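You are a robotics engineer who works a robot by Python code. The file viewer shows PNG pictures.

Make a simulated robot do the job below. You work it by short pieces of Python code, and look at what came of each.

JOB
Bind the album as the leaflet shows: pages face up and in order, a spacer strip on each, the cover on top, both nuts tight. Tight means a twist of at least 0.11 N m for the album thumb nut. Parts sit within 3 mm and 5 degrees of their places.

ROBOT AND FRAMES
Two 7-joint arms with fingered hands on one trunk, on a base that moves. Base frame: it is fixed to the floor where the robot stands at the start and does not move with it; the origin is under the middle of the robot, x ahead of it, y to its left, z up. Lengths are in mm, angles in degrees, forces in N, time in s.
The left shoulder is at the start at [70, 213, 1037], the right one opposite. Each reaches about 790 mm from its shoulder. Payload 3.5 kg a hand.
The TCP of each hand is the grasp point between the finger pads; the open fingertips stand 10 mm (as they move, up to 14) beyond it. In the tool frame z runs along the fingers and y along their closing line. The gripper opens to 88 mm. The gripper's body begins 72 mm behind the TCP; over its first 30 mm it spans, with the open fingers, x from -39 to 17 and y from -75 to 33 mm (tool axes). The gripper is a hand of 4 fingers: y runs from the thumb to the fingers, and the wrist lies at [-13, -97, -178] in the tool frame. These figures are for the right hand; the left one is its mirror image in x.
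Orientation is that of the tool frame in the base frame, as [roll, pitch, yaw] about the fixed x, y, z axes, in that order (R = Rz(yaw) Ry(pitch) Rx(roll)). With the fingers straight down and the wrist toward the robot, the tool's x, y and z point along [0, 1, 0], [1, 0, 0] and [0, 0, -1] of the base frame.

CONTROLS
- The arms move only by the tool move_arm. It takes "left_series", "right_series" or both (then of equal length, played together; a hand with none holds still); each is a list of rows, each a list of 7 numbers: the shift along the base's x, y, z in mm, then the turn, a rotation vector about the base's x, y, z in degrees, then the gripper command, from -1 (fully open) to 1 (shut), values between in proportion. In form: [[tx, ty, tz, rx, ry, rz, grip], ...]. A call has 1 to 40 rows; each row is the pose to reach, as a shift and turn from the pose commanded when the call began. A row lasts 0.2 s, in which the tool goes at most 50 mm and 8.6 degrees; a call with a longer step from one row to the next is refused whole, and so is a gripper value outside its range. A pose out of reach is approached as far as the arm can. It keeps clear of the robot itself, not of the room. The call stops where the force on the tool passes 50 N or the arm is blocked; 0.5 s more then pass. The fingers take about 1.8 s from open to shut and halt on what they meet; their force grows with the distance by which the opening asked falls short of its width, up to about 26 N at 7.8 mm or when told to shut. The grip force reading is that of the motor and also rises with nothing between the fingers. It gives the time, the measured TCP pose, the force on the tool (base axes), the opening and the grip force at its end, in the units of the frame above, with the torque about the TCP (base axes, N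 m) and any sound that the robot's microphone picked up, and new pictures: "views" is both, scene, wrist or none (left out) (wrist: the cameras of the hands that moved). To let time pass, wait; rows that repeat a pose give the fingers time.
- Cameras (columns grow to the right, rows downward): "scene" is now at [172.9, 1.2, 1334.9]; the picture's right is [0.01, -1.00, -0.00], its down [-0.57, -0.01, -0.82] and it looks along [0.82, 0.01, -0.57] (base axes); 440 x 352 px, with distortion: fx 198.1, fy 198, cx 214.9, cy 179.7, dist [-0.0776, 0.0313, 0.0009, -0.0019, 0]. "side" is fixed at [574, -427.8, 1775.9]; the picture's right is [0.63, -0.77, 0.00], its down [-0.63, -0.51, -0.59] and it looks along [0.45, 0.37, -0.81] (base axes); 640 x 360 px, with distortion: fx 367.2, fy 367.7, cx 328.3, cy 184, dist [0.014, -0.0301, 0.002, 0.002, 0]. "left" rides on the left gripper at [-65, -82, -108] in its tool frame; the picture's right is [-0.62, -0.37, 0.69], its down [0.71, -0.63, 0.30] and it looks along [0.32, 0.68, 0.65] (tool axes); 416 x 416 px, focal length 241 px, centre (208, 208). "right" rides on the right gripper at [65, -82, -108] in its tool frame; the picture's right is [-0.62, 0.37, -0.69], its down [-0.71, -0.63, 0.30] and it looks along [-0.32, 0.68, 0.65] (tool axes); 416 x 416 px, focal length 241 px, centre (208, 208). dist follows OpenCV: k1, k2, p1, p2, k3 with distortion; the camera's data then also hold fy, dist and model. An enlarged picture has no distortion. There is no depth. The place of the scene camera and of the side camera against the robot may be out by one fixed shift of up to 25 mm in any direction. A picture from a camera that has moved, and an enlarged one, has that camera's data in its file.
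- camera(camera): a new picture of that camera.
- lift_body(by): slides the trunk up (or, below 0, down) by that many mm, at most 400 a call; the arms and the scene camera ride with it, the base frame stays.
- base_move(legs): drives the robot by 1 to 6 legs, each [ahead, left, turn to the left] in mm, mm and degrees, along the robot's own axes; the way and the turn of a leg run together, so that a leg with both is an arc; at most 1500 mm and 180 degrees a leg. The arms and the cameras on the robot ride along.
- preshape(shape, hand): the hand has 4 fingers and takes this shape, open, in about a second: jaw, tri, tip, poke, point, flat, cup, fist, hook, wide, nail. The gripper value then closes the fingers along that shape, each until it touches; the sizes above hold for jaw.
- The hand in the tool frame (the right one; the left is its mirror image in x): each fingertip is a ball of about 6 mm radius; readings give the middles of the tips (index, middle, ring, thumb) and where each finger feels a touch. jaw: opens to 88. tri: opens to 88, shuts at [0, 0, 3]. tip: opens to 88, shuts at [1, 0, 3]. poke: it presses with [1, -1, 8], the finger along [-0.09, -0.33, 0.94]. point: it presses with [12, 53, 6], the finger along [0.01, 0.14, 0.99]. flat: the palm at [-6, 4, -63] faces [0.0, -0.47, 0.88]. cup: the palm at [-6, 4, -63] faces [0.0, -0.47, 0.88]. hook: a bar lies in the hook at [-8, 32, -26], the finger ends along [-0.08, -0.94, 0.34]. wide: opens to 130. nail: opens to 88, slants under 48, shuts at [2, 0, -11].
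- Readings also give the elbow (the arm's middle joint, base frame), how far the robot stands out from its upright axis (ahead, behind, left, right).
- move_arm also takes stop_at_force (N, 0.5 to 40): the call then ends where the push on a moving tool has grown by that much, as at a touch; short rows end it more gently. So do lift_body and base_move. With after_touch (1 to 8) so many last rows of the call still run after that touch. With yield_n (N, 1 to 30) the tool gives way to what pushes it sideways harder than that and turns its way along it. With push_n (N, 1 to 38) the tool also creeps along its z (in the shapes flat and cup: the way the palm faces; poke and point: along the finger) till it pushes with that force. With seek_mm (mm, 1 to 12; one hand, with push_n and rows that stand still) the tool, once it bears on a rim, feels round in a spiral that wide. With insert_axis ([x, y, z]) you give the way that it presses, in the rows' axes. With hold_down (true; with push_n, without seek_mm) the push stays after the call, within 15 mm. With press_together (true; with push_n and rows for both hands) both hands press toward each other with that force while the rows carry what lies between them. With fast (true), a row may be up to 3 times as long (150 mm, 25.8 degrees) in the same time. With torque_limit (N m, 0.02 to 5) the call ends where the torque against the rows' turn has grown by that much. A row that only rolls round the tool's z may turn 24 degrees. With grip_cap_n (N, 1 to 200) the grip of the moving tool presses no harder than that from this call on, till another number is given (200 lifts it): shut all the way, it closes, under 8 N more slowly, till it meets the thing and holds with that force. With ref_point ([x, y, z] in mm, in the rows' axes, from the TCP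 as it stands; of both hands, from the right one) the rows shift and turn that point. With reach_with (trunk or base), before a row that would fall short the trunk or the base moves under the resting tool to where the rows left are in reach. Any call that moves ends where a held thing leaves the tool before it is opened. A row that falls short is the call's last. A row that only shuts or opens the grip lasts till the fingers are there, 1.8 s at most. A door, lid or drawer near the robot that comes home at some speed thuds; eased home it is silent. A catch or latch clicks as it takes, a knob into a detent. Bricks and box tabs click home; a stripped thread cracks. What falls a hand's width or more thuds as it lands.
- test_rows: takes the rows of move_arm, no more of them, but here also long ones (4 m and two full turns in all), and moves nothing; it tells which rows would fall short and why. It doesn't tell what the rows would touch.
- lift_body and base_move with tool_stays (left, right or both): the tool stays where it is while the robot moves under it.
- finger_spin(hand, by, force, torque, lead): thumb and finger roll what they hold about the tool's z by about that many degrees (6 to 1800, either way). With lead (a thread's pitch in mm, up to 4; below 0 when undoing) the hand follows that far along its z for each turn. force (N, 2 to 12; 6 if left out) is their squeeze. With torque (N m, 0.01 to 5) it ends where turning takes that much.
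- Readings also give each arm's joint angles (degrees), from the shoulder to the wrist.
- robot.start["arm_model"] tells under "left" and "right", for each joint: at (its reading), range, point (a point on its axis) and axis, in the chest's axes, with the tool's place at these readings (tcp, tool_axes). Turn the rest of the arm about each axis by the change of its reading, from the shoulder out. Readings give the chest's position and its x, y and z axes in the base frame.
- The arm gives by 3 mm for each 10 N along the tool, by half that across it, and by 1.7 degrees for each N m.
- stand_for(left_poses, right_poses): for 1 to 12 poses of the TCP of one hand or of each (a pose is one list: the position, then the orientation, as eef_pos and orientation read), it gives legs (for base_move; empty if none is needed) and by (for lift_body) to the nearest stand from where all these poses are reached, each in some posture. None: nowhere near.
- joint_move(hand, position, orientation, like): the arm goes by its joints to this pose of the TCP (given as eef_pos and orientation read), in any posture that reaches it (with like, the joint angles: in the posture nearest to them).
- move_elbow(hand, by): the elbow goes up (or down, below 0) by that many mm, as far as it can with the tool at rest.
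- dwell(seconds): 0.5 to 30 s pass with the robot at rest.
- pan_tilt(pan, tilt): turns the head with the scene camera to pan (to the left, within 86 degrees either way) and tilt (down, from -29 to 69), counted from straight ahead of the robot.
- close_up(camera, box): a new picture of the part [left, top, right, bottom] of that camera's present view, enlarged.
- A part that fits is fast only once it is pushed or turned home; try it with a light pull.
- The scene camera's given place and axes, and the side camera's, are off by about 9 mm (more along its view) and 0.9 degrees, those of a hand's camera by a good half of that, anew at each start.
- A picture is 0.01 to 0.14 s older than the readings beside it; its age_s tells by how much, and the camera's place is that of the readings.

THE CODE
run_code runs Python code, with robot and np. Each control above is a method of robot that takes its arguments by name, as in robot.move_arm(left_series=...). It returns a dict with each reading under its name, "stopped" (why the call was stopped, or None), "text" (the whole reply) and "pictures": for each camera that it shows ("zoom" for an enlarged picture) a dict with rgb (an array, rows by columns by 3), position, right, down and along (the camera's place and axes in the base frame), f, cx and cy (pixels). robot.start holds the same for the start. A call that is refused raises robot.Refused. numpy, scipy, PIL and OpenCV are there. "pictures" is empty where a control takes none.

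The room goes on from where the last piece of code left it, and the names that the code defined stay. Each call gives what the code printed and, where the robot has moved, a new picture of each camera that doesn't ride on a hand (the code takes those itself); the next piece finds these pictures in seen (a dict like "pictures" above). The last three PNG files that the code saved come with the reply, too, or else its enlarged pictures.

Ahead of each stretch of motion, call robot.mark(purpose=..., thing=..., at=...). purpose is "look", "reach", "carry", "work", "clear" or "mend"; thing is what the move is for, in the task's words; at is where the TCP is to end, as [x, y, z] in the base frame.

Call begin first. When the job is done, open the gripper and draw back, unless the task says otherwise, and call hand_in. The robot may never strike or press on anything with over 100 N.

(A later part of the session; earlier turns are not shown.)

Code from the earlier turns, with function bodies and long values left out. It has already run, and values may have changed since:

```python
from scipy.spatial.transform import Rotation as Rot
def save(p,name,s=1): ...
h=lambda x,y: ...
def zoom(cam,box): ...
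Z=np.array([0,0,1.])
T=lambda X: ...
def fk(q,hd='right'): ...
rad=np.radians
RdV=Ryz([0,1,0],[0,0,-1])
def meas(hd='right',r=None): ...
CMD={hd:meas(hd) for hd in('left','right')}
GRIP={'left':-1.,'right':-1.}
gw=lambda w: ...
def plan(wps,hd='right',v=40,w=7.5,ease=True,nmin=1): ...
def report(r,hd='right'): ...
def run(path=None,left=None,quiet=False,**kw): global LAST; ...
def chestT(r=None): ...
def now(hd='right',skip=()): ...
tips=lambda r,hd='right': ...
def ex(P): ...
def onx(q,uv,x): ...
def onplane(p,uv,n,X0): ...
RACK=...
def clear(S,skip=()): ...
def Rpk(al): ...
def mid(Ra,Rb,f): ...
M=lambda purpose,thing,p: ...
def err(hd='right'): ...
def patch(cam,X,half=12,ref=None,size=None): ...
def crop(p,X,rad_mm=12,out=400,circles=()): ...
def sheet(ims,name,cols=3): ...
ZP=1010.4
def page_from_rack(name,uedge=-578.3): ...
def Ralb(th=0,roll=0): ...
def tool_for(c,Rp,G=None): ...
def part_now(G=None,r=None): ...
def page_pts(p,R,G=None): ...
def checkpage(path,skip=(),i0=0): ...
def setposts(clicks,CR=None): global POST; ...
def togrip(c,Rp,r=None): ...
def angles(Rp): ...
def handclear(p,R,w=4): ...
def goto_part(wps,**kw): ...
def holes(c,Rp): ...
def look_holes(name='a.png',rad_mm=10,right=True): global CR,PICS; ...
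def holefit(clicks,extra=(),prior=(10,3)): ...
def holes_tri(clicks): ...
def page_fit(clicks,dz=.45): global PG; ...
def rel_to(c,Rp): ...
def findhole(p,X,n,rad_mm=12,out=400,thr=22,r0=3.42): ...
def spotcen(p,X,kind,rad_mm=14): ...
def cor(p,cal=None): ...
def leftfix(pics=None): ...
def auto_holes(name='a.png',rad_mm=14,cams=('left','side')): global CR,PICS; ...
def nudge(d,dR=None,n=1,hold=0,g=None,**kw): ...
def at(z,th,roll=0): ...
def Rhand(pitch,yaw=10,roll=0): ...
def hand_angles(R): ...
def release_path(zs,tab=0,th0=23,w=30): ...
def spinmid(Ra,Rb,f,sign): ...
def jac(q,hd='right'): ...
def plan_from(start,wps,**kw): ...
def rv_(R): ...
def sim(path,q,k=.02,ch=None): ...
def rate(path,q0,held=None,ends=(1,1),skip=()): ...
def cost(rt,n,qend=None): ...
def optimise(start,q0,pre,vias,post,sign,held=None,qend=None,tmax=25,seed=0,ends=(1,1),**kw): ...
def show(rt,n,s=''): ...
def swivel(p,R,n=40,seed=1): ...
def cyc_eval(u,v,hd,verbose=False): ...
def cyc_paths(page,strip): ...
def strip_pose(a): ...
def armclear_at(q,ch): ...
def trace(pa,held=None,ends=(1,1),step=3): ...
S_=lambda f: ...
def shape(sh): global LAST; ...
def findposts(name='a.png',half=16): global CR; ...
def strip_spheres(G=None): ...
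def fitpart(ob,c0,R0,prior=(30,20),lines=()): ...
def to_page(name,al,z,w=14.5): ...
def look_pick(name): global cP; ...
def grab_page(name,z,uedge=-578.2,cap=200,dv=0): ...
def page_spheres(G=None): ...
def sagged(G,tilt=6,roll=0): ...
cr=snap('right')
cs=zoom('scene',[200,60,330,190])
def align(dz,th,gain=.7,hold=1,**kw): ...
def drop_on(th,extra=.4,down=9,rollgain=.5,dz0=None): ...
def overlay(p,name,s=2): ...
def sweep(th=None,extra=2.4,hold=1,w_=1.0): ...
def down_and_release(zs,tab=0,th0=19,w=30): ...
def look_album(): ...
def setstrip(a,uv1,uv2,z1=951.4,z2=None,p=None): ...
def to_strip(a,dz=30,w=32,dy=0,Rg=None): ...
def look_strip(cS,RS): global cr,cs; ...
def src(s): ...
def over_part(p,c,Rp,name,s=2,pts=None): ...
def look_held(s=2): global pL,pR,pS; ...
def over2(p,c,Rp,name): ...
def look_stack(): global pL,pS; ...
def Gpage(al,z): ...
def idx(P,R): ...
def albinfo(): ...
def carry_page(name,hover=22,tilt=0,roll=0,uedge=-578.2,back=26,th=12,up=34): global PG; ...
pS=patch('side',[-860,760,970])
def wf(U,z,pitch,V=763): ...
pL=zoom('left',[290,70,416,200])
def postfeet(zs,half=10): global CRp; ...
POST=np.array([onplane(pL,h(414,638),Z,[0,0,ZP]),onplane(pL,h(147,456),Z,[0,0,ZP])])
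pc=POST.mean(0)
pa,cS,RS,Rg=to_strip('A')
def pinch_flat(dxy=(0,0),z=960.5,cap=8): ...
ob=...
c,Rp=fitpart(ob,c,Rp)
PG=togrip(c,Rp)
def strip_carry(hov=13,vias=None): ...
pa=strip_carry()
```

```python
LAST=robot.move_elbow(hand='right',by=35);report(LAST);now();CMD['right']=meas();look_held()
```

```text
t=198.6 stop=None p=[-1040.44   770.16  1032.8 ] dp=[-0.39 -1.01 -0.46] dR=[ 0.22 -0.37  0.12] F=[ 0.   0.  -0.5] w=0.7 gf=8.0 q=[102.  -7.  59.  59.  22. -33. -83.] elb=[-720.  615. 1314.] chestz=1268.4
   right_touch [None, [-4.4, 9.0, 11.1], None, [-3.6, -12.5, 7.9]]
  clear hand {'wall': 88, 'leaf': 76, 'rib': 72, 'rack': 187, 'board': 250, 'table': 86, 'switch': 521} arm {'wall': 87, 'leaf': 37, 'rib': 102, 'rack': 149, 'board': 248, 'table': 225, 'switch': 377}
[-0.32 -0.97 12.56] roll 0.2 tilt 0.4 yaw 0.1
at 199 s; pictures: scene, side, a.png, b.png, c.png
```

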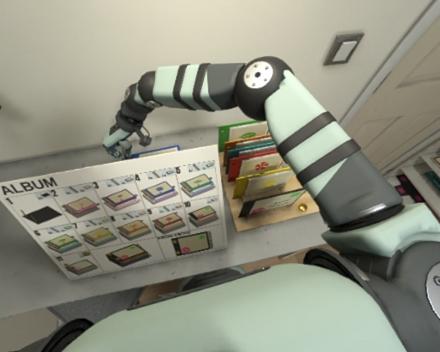

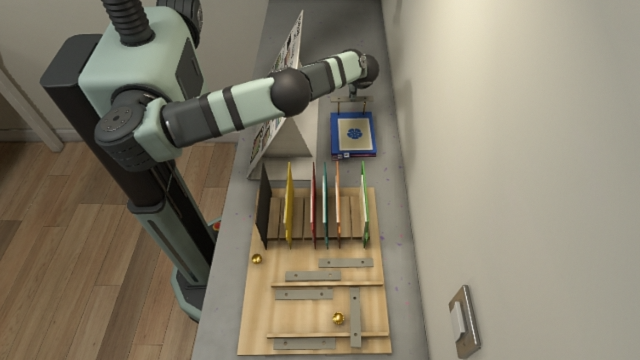

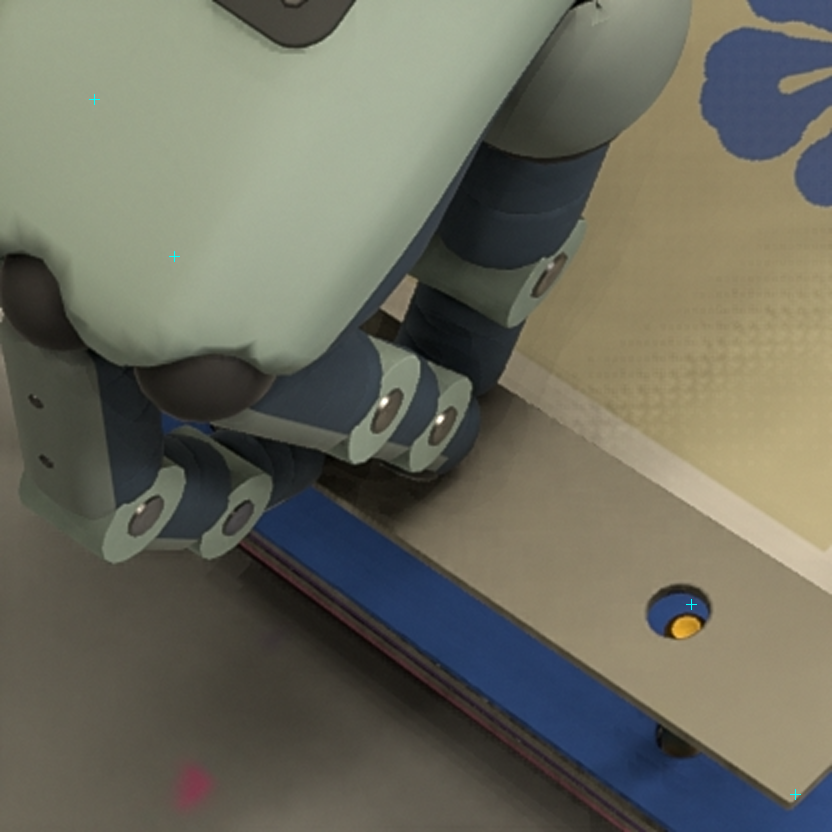

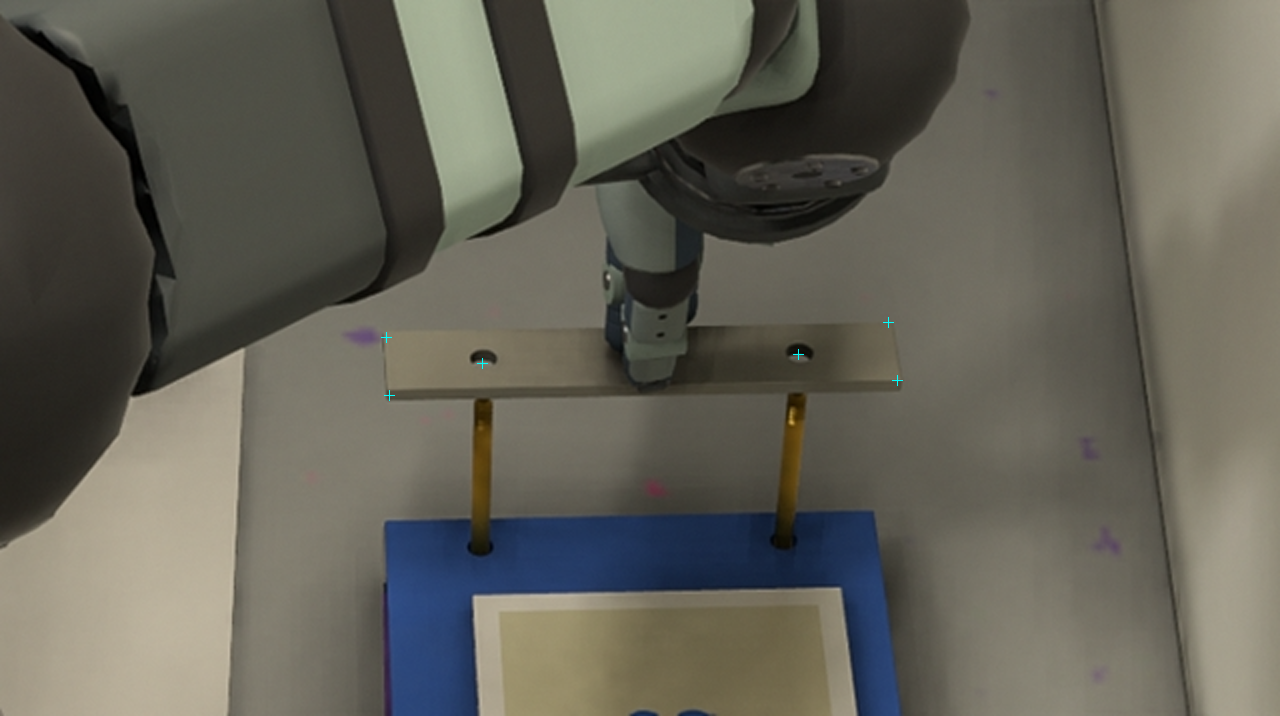

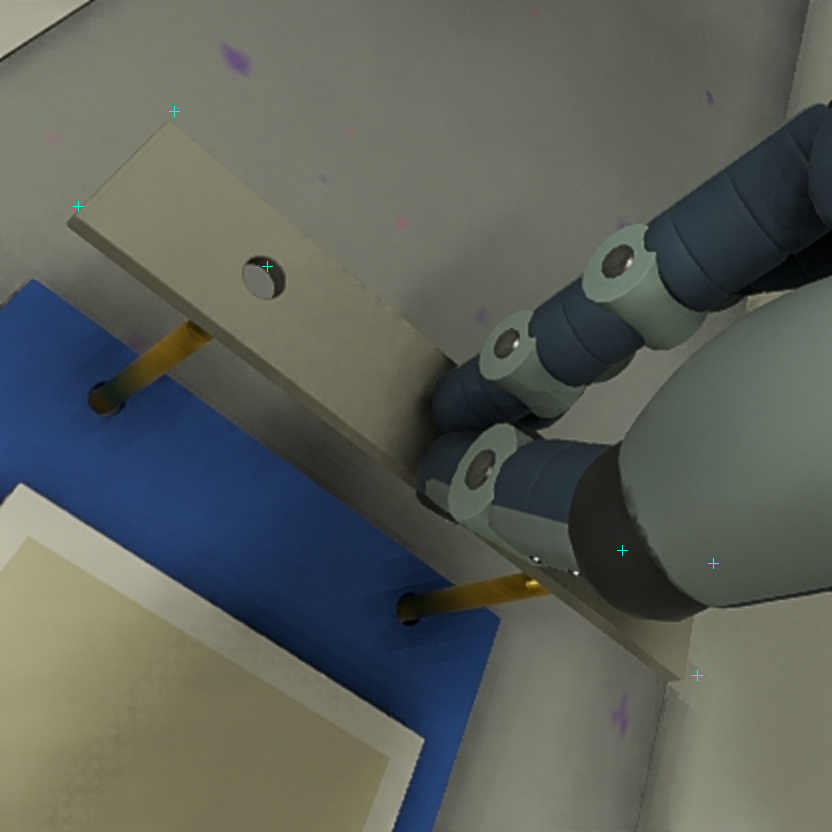

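```python
def fit_held(Lh,Lp,Lm,S1,S2,extra=(),Ltip=None):
    """Lh front hole in left; Lp/Lm points on the +x/-x edges in left; S1,S2 holes in side"""
    global PG,POST,pc
    if Ltip is not None:
        X=onplane(pL,h(*Ltip),Z,[0,0,ZP]);print(' front tip moved',X-POST[0])
    c0,R0=part_now()
    ob=[(pL,h(*Lh),(0,-40,0)),(pS,h(*S1),(0,-40,0)),(pS,h(*S2),(0,40,0))]+[(p,h(*uv),X,s) for p,uv,X,s in extra]
    ln=[(pL,h(*u),(11,0,0),(0,1,0),.3) for u in Lp]+[(pL,h(*u),(-11,0,0),(0,1,0),.3) for u in Lm]
    c,Rp=fitpart(ob,c0,R0,prior=(30,6),lines=ln);PG=togrip(c,Rp);print(c-pc,angles(Rp),(holes(c,Rp)-POST).round(1).tolist())
    over2(pL,c,Rp,'a.png');over2(pS,c,Rp,'b.png');return c,Rp
c,Rp=fit_held((679,611),[(510,391),(820,592)],[(330,492),(600,674),(760,782)],(483,357),(799,352),[(pL,(792,803),(-11,-64,0),.6),(pS,(387,390),(11,-64,0),.7),(pS,(901,381),(11,64,0),.7)],Ltip=(685,627))
```

```text
front tip moved [ 0.04 -0.03  0.  ]
  fit res [0.2 0.1 0.2 0.8 0.9 1. ] [-0.   0.3  0.1 -0.  -0.1]
[-2.27 -0.76 12.25] roll -1.0 tilt -3.0 yaw 0.4 [[-2.0, -0.8, 12.9], [-2.6, -0.7, 11.6]]
at 199 s; pictures: a.png, b.png
```

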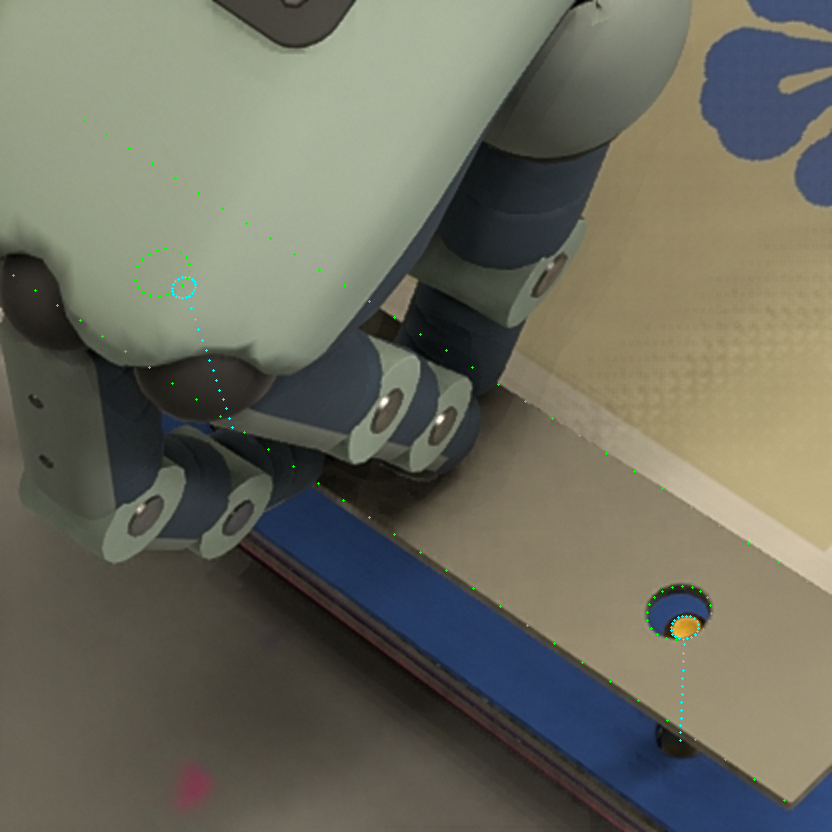

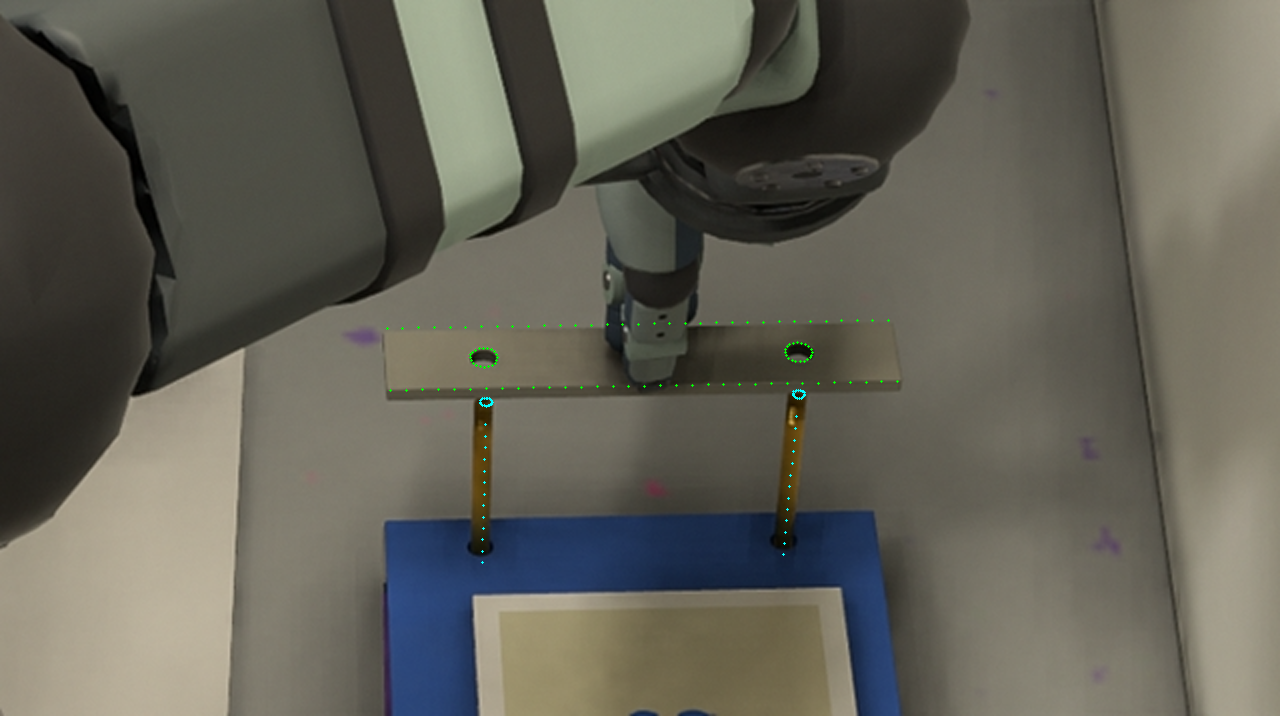

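```python
pa=plan([rel_to(pc+[0,-.2,5],Ralb(-2))],v=4,w=1.8,ease=False);r=run(pa);look_held()
```

```text
t=199.3 stop=None p=[-1036.62   771.12  1023.8 ] dp=[ 1.71  0.56 -1.74] dR=[-0.04  0.11  0.08] F=[0.27 0.16 0.1 ] w=0.7 gf=7.6 q=[102.  -7.  59.  60.  22. -31. -83.] elb=[-720.  617. 1311.] chestz=1268.3
   right_touch [None, [-5.6, 9.6, 11.0], None, [-3.9, -11.6, 8.0]]
[1.69 0.35 3.26] roll -0.0 tilt -2.1 yaw 0.1
at 199 s; pictures: scene, side, a.png, b.png, c.png
```

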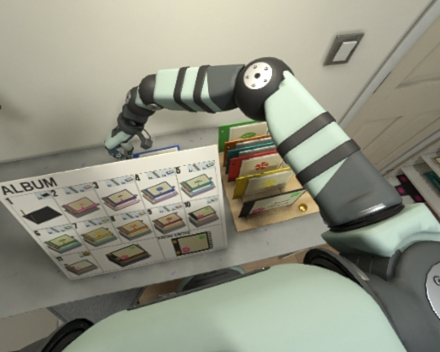

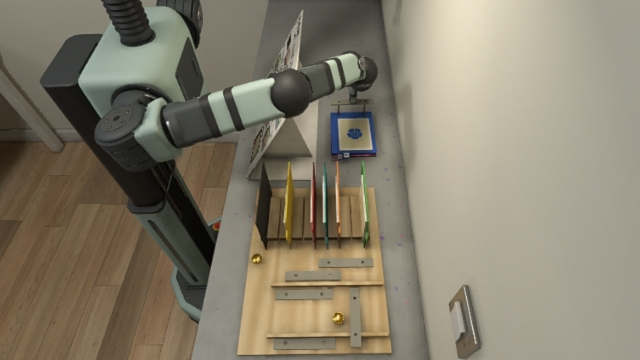

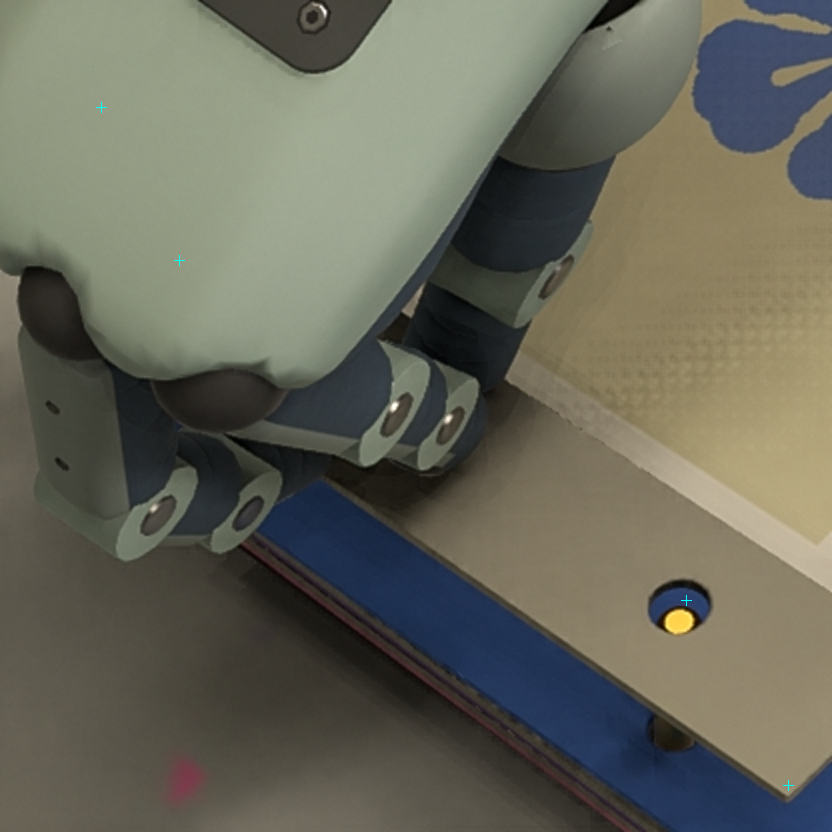

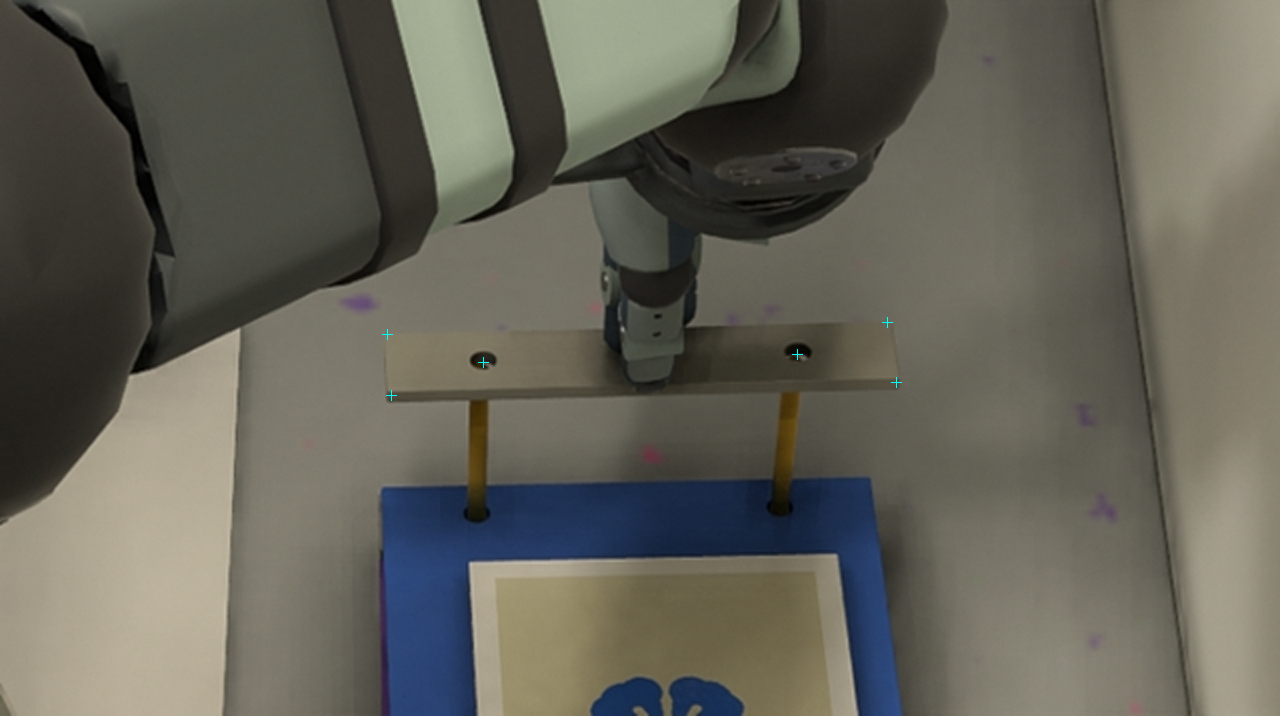

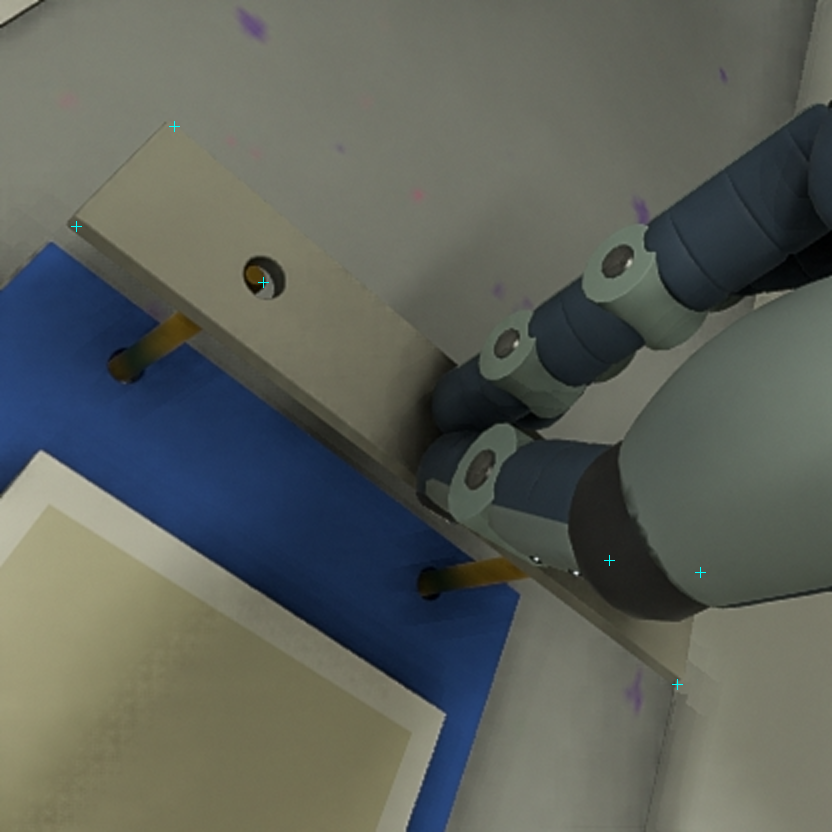

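```python
c,Rp=fit_held((680,606),[(515,387),(820,587)],[(335,484),(600,667),(760,778)],(483,359),(798,351),[(pL,(787,796),(-11,-64,0),.6),(pS,(387,393),(11,-64,0),.7),(pS,(900,380),(11,64,0),.7)],Ltip=(679,621))
```

```text
front tip moved [ 0.11 -0.2   0.  ]
  fit res [0.2 0.1 0.2 0.7 1.  1.1] [-0.   0.1  0.1  0.  -0. ]
[0.56 0.29 3.47] roll -0.0 tilt -2.0 yaw 0.1 [[0.6, 0.3, 3.5], [0.5, 0.3, 3.5]]
at 199 s; pictures: a.png, b.png
```

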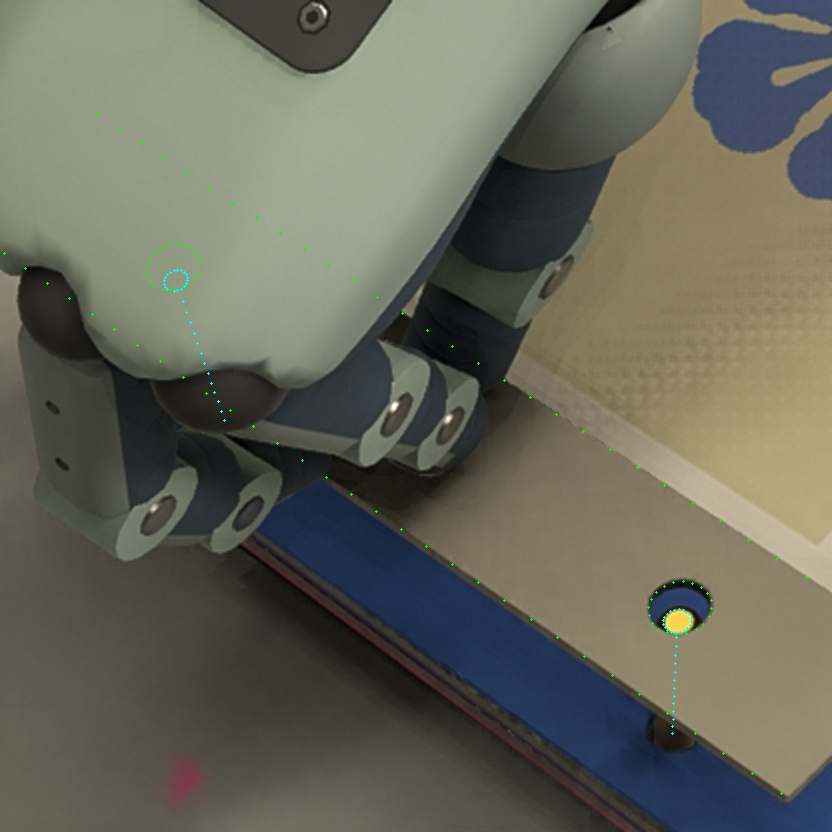

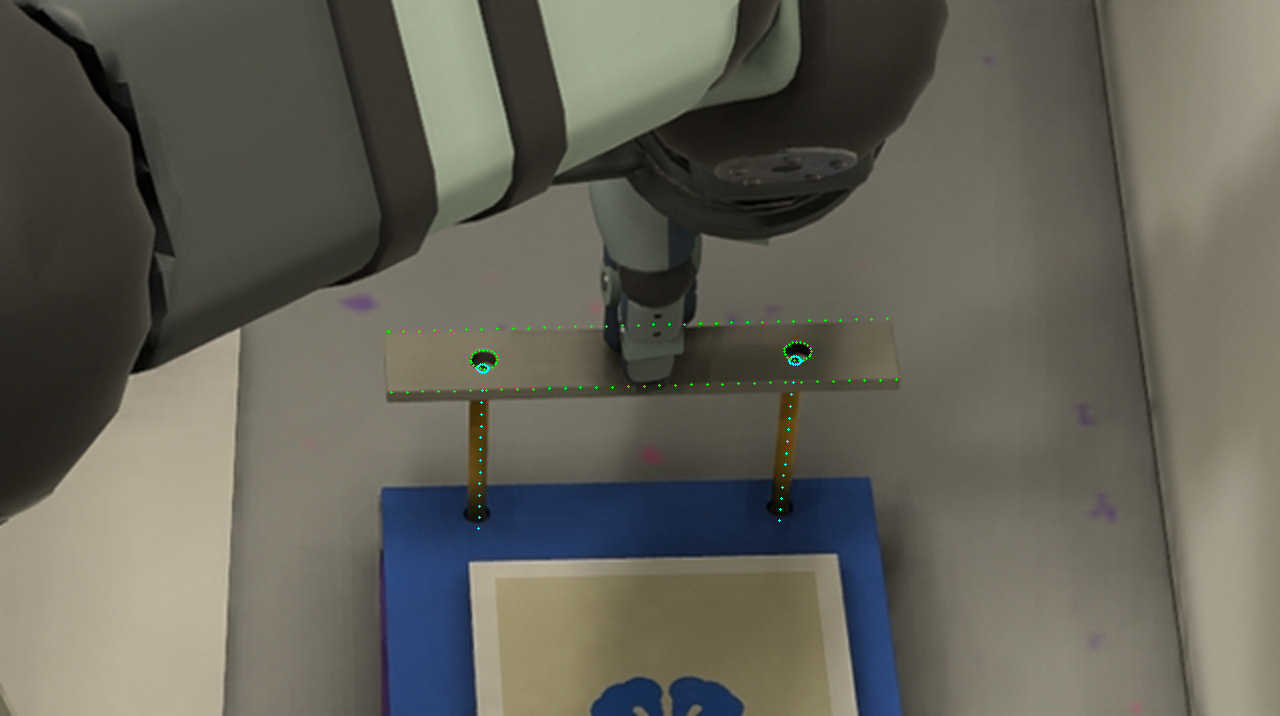

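```python
p0,R0=CMD['right'];pa=[(p0+[-.3,-.4,-d],R0,1.) for d in(2.5,6,11,17)];r=run(pa);now();look_stack()
```

```text
t=200.5 stop=None p=[-1037.86   769.03  1007.  ] dp=[ 0.77 -1.13 -1.54] dR=[-0.03  0.21  0.08] F=[-0.09  0.21  0.1 ] w=0.7 gf=7.9 q=[100.  -7.  58.  59.  21. -30. -84.] elb=[-721.  614. 1302.] chestz=1268.3
   right_touch [None, [-4.2, 9.3, 10.9], None, [-4.7, -11.6, 7.0]]
  clear hand {'wall': 92, 'leaf': 86, 'rib': 65, 'rack': 174, 'board': 232, 'table': 60, 'switch': 522} arm {'wall': 90, 'leaf': 23, 'rib': 86, 'rack': 132, 'board': 229, 'table': 201, 'switch': 376}
at 200 s; pictures: scene, side, a.png, b.png
```

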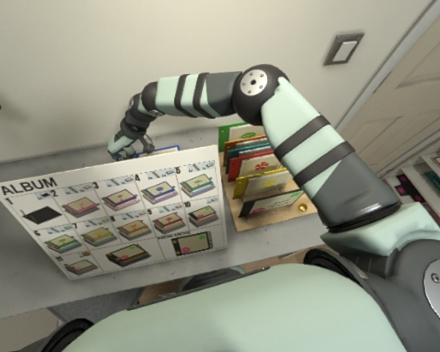

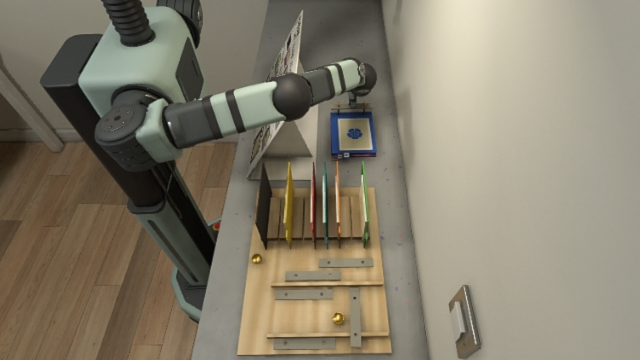

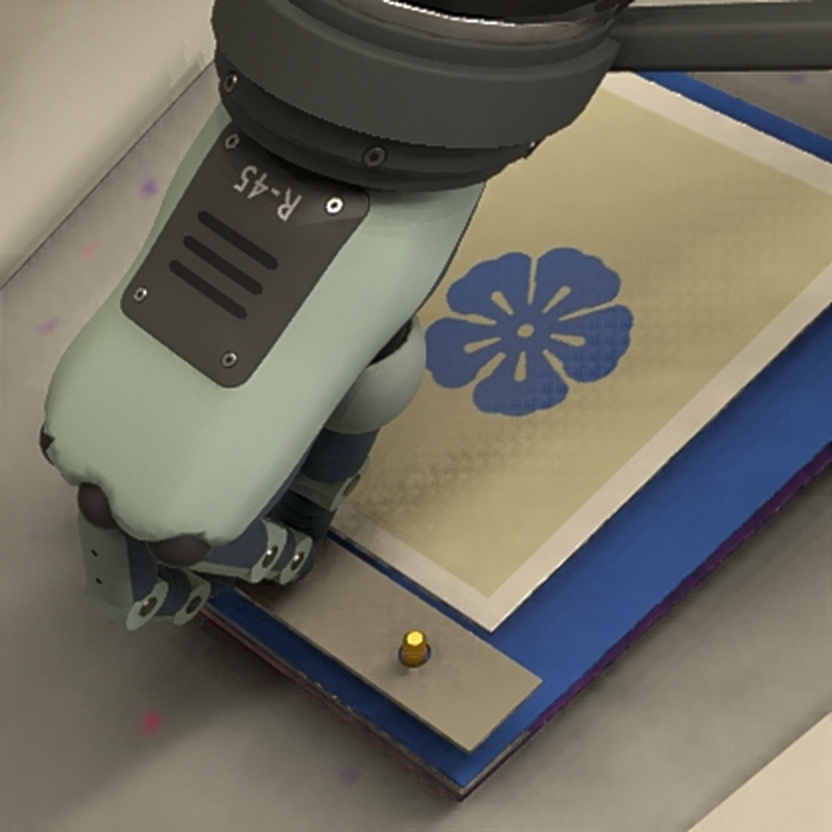

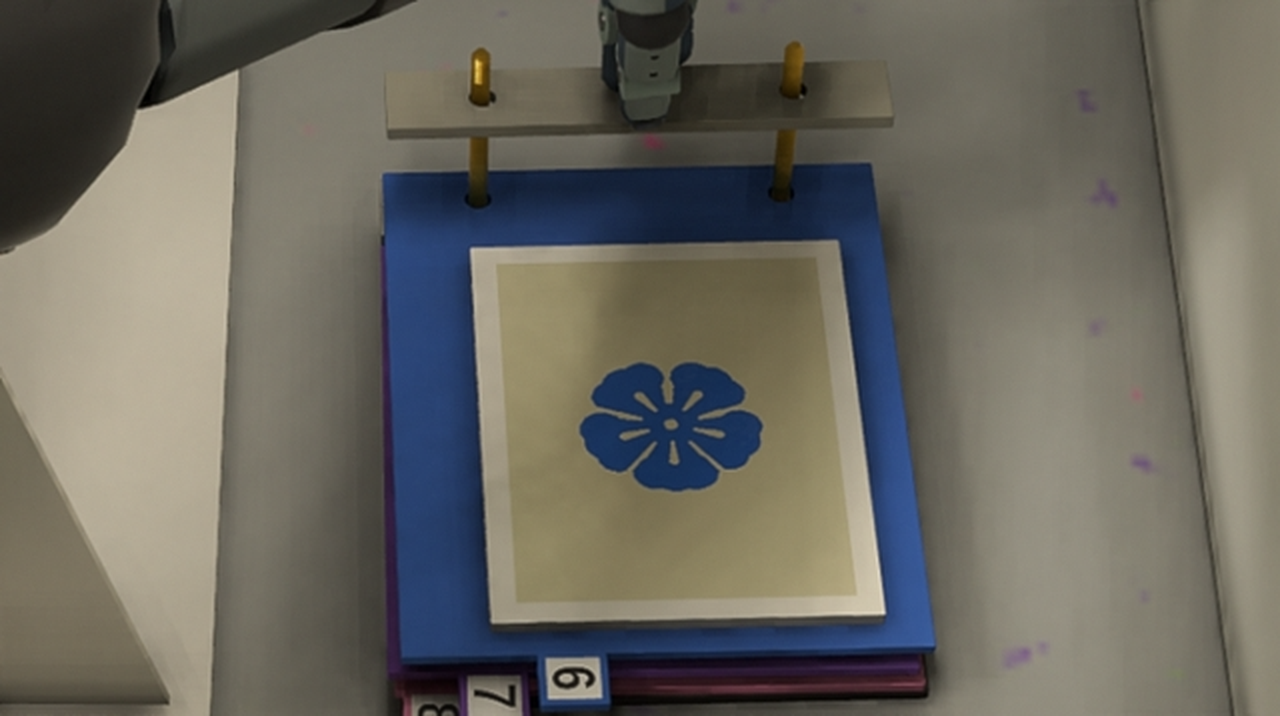

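```python
p0,R0=CMD['right'];pa=[(p0+[0,0,-d],R0,1.) for d in(8,16)];r=run(pa+[(pa[-1][0],R0,gw(32))],grip_cap_n=200);now();look_stack()
pa=to_page('teal',10,1004);trace(pa)
```

```text
t=201.9 stop=None p=[-1038.17   770.99   990.3 ] dp=[ 0.46  0.83 -2.24] dR=[-0.03  0.21  0.08] F=[-0.11  0.49 -0.2 ] w=30.4 gf=0.0 q=[ 98.  -8.  56.  58.  20. -30. -84.] elb=[-723.  617. 1289.] chestz=1268.3
  clear hand {'wall': 90, 'leaf': 95, 'rib': 66, 'rack': 166, 'board': 220, 'table': 43, 'switch': 521} arm {'wall': 89, 'leaf': 14, 'rib': 76, 'rack': 121, 'board': 216, 'table': 185, 'switch': 376}
 21 rows; margin 16.0 err 0 step 22 {'wall': 80, 'leaf': 52, 'rib': 76, 'rack': 14, 'board': 28, 'table': 53, 'switch': 148} end q [ 79.  77.  36.  82. -59. -42.  -6.]
    [-1038.   770.  1015.] [101.  -7.  57.  60.  20. -31. -83.]
    [-964.  771. 1100.] [111.  11.  61.  77.  22. -33. -78.]
    [-840.  767. 1126.] [113.  36.  61.  91.  20. -37. -74.]
    [-718.  743. 1135.] [113.  61.  59.  98.  18. -44. -68.]
    [-631.  719. 1132.] [109.  79.  59.  99.  14. -50. -57.]
    [-564.  698. 1118.] [105.  92.  57.  98.   5. -53. -42.]
    [-525.  687. 1050.] [ 96.  88.  35.  90. -37. -48. -14.]
  test: every row is in reach
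at 202 s; pictures: scene, side, a.png, b.png
```

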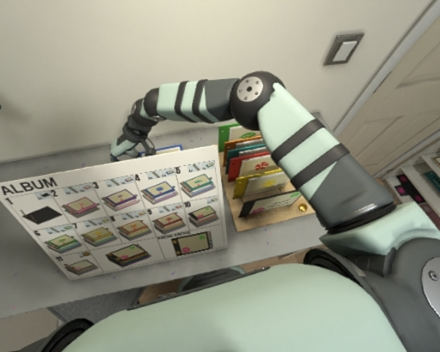

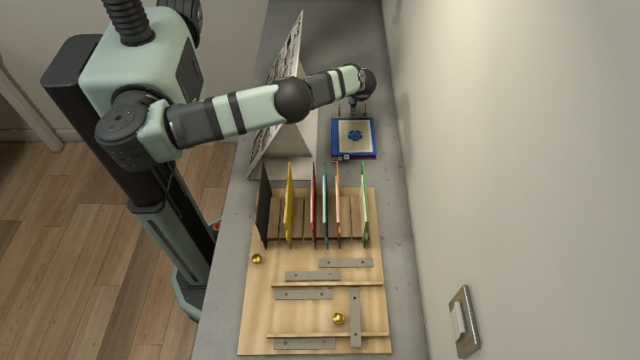

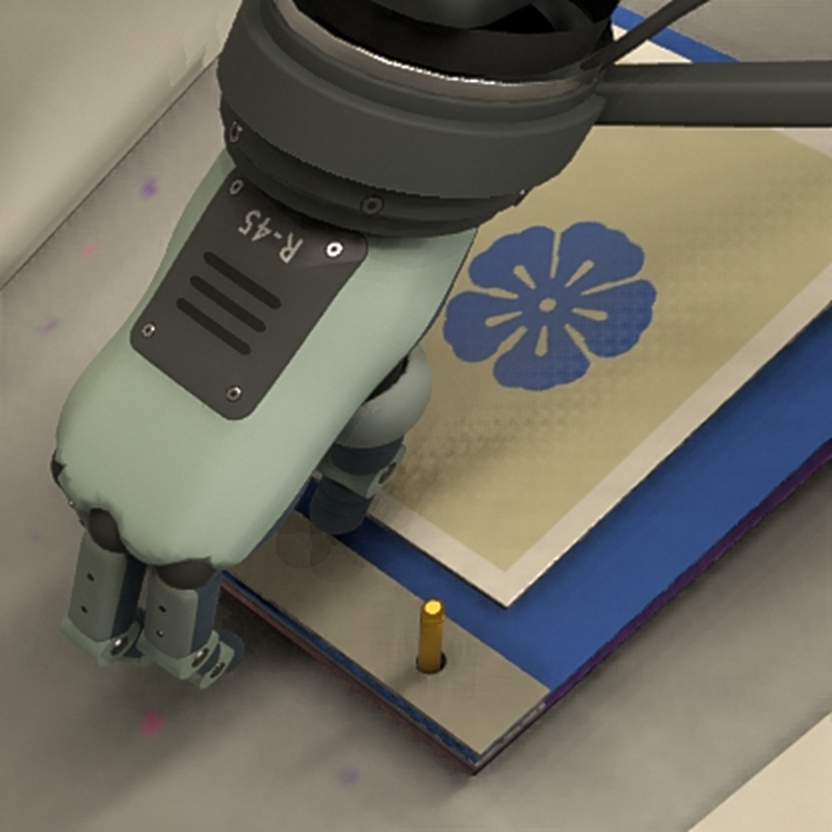

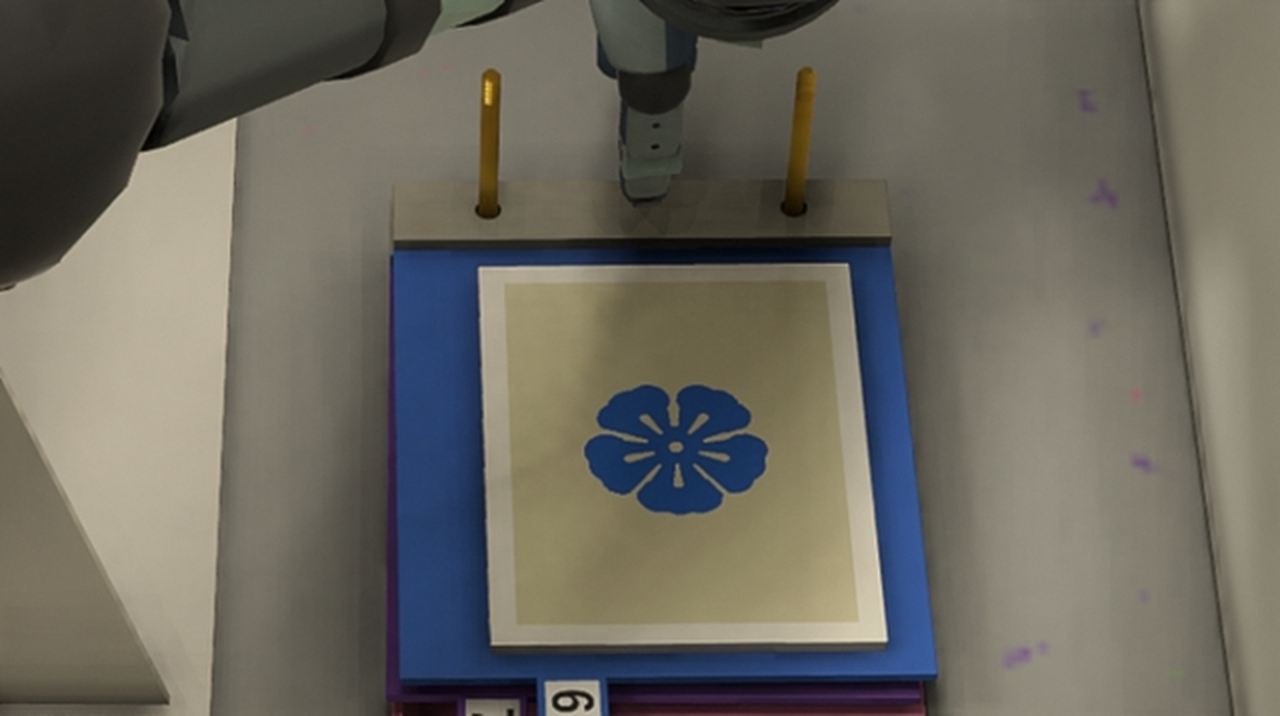

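```python
dP=onplane(pL,h(433,607),Z,[0,0,ZP])-POST[0];POST=POST+dP;POST[1,0]+=.8;pc=POST.mean(0);albinfo()
def elb(q): c,Rc=chestT();return (Rc@fk(q,'right')[2][3]+c).round()
def cycle(pa,name,z,al=10):
    global PG
    q0=LAST['right_joint angles'];r1=rate(pa,q0);show(r1,len(pa),'reach');print('   elbow',elb(r1['Q'][-1]))
    p0=np.array([-588.7,RACK[name],z]);R0=Rpk(al);G_=Gpage(al,z);zt=1077+(z-947)+34;back=26
    h1=tool_for(pc+[150,-8,122],Ralb(10),G_);end=tool_for(pc+[0,0,22],Ralb(12),G_)
    pg_=plan_from(pa[-1][:2],[(p0,R0)],v=13)
    pb=plan_from((p0,R0),[(p0+[back,0,32],R0),(np.r_[p0[:2]+[back,0],zt-35],R0),(np.r_[p0[0]+back-6,p0[1]+.06*(h1[0][1]-p0[1]),zt],R0),([-625,p0[1]+.6*(h1[0][1]-p0[1]),max(zt+4,1160)],mid(R0,h1[1],.55)),h1,tool_for(pc+[50,0,70],Ralb(11),G_),end],v=42,w=7.8)
    r2=rate(pg_,r1['Q'][-1],ends=(0,0),skip=tuple(RACK));show(r2,len(pg_),'grab');r3=rate(pb,r2['Q'][-1],ends=(6,0),skip=(name,));show(r3,len(pb),'carry');print('   elbow',elb(r3['Q'][-1]))
pa=to_page('teal',10,1004);cycle(pa,'teal',1004)
```

```text
yaw 0.6 shift [-38.1   -2.35] 38.2 [[-1027.77   731.73  1010.4 ]
 [-1028.65   811.64  1010.4 ]]
reach 21 rows; margin 16.0 err 0 step 22 {'wall': 80, 'leaf': 52, 'rib': 76, 'rack': 14, 'board': 28, 'table': 53, 'switch': 148} end q [ 79.  77.  36.  82. -59. -42.  -6.]
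   elbow [-375.  418. 1230.]
grab 6 rows; margin 26.0 err 0 step 3 {'wall': 176, 'leaf': 242, 'rib': 199, 'rack': 999, 'board': 10, 'table': 35, 'switch': 220} end q [ 85.  76.  31.  93. -51. -34. -16.]
carry 22 rows; margin 24.0 err 0 step 23 {'wall': 36, 'leaf': 119, 'rib': 97, 'rack': 16, 'board': 90, 'table': 90, 'switch': 164} end q [ 97.  30.  75.  83.  46. -35.  58.]
   elbow [-543.  604. 1294.]
at 202 s; pictures: none, as the robot has not moved
```

```python
M('reach','teal page 5',[-588,RACK['teal'],1004]);r=run(pa);now();look_pick('teal');save(zoom('right',[60,140,290,370]),'a.png',2)
print([T(x) for x in tips(LAST)]);findposts('c.png',half=10)
```

```text
t=207.3 stop=None p=[-539.32  688.32 1003.4 ] dp=[-1.32  1.32 -3.6 ] dR=[ 0.05  0.4  -0.19] F=[-0.69 -0.2  -0.3 ] w=15.3 gf=0.1 q=[ 80.  78.  37.  84. -56. -41.  -8.] elb=[-367.  413. 1225.] chestz=1264.7
  clear hand {'wall': 179, 'leaf': 287, 'rib': 250, 'rack': 15, 'board': 11, 'table': 36, 'switch': 220} arm {'wall': 268, 'leaf': 247, 'rib': 243, 'rack': 149, 'board': 17, 'table': 42, 'switch': 275}
[array([-542.65,  701.33, 1009.54]), array([-540.44,  701.53,  995.3 ]), array([-491.18,  681.77,  990.85]), array([-541.74,  674.33, 1002.99])]
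at 207 s; pictures: scene, side, b.png, a.png, c.png
```

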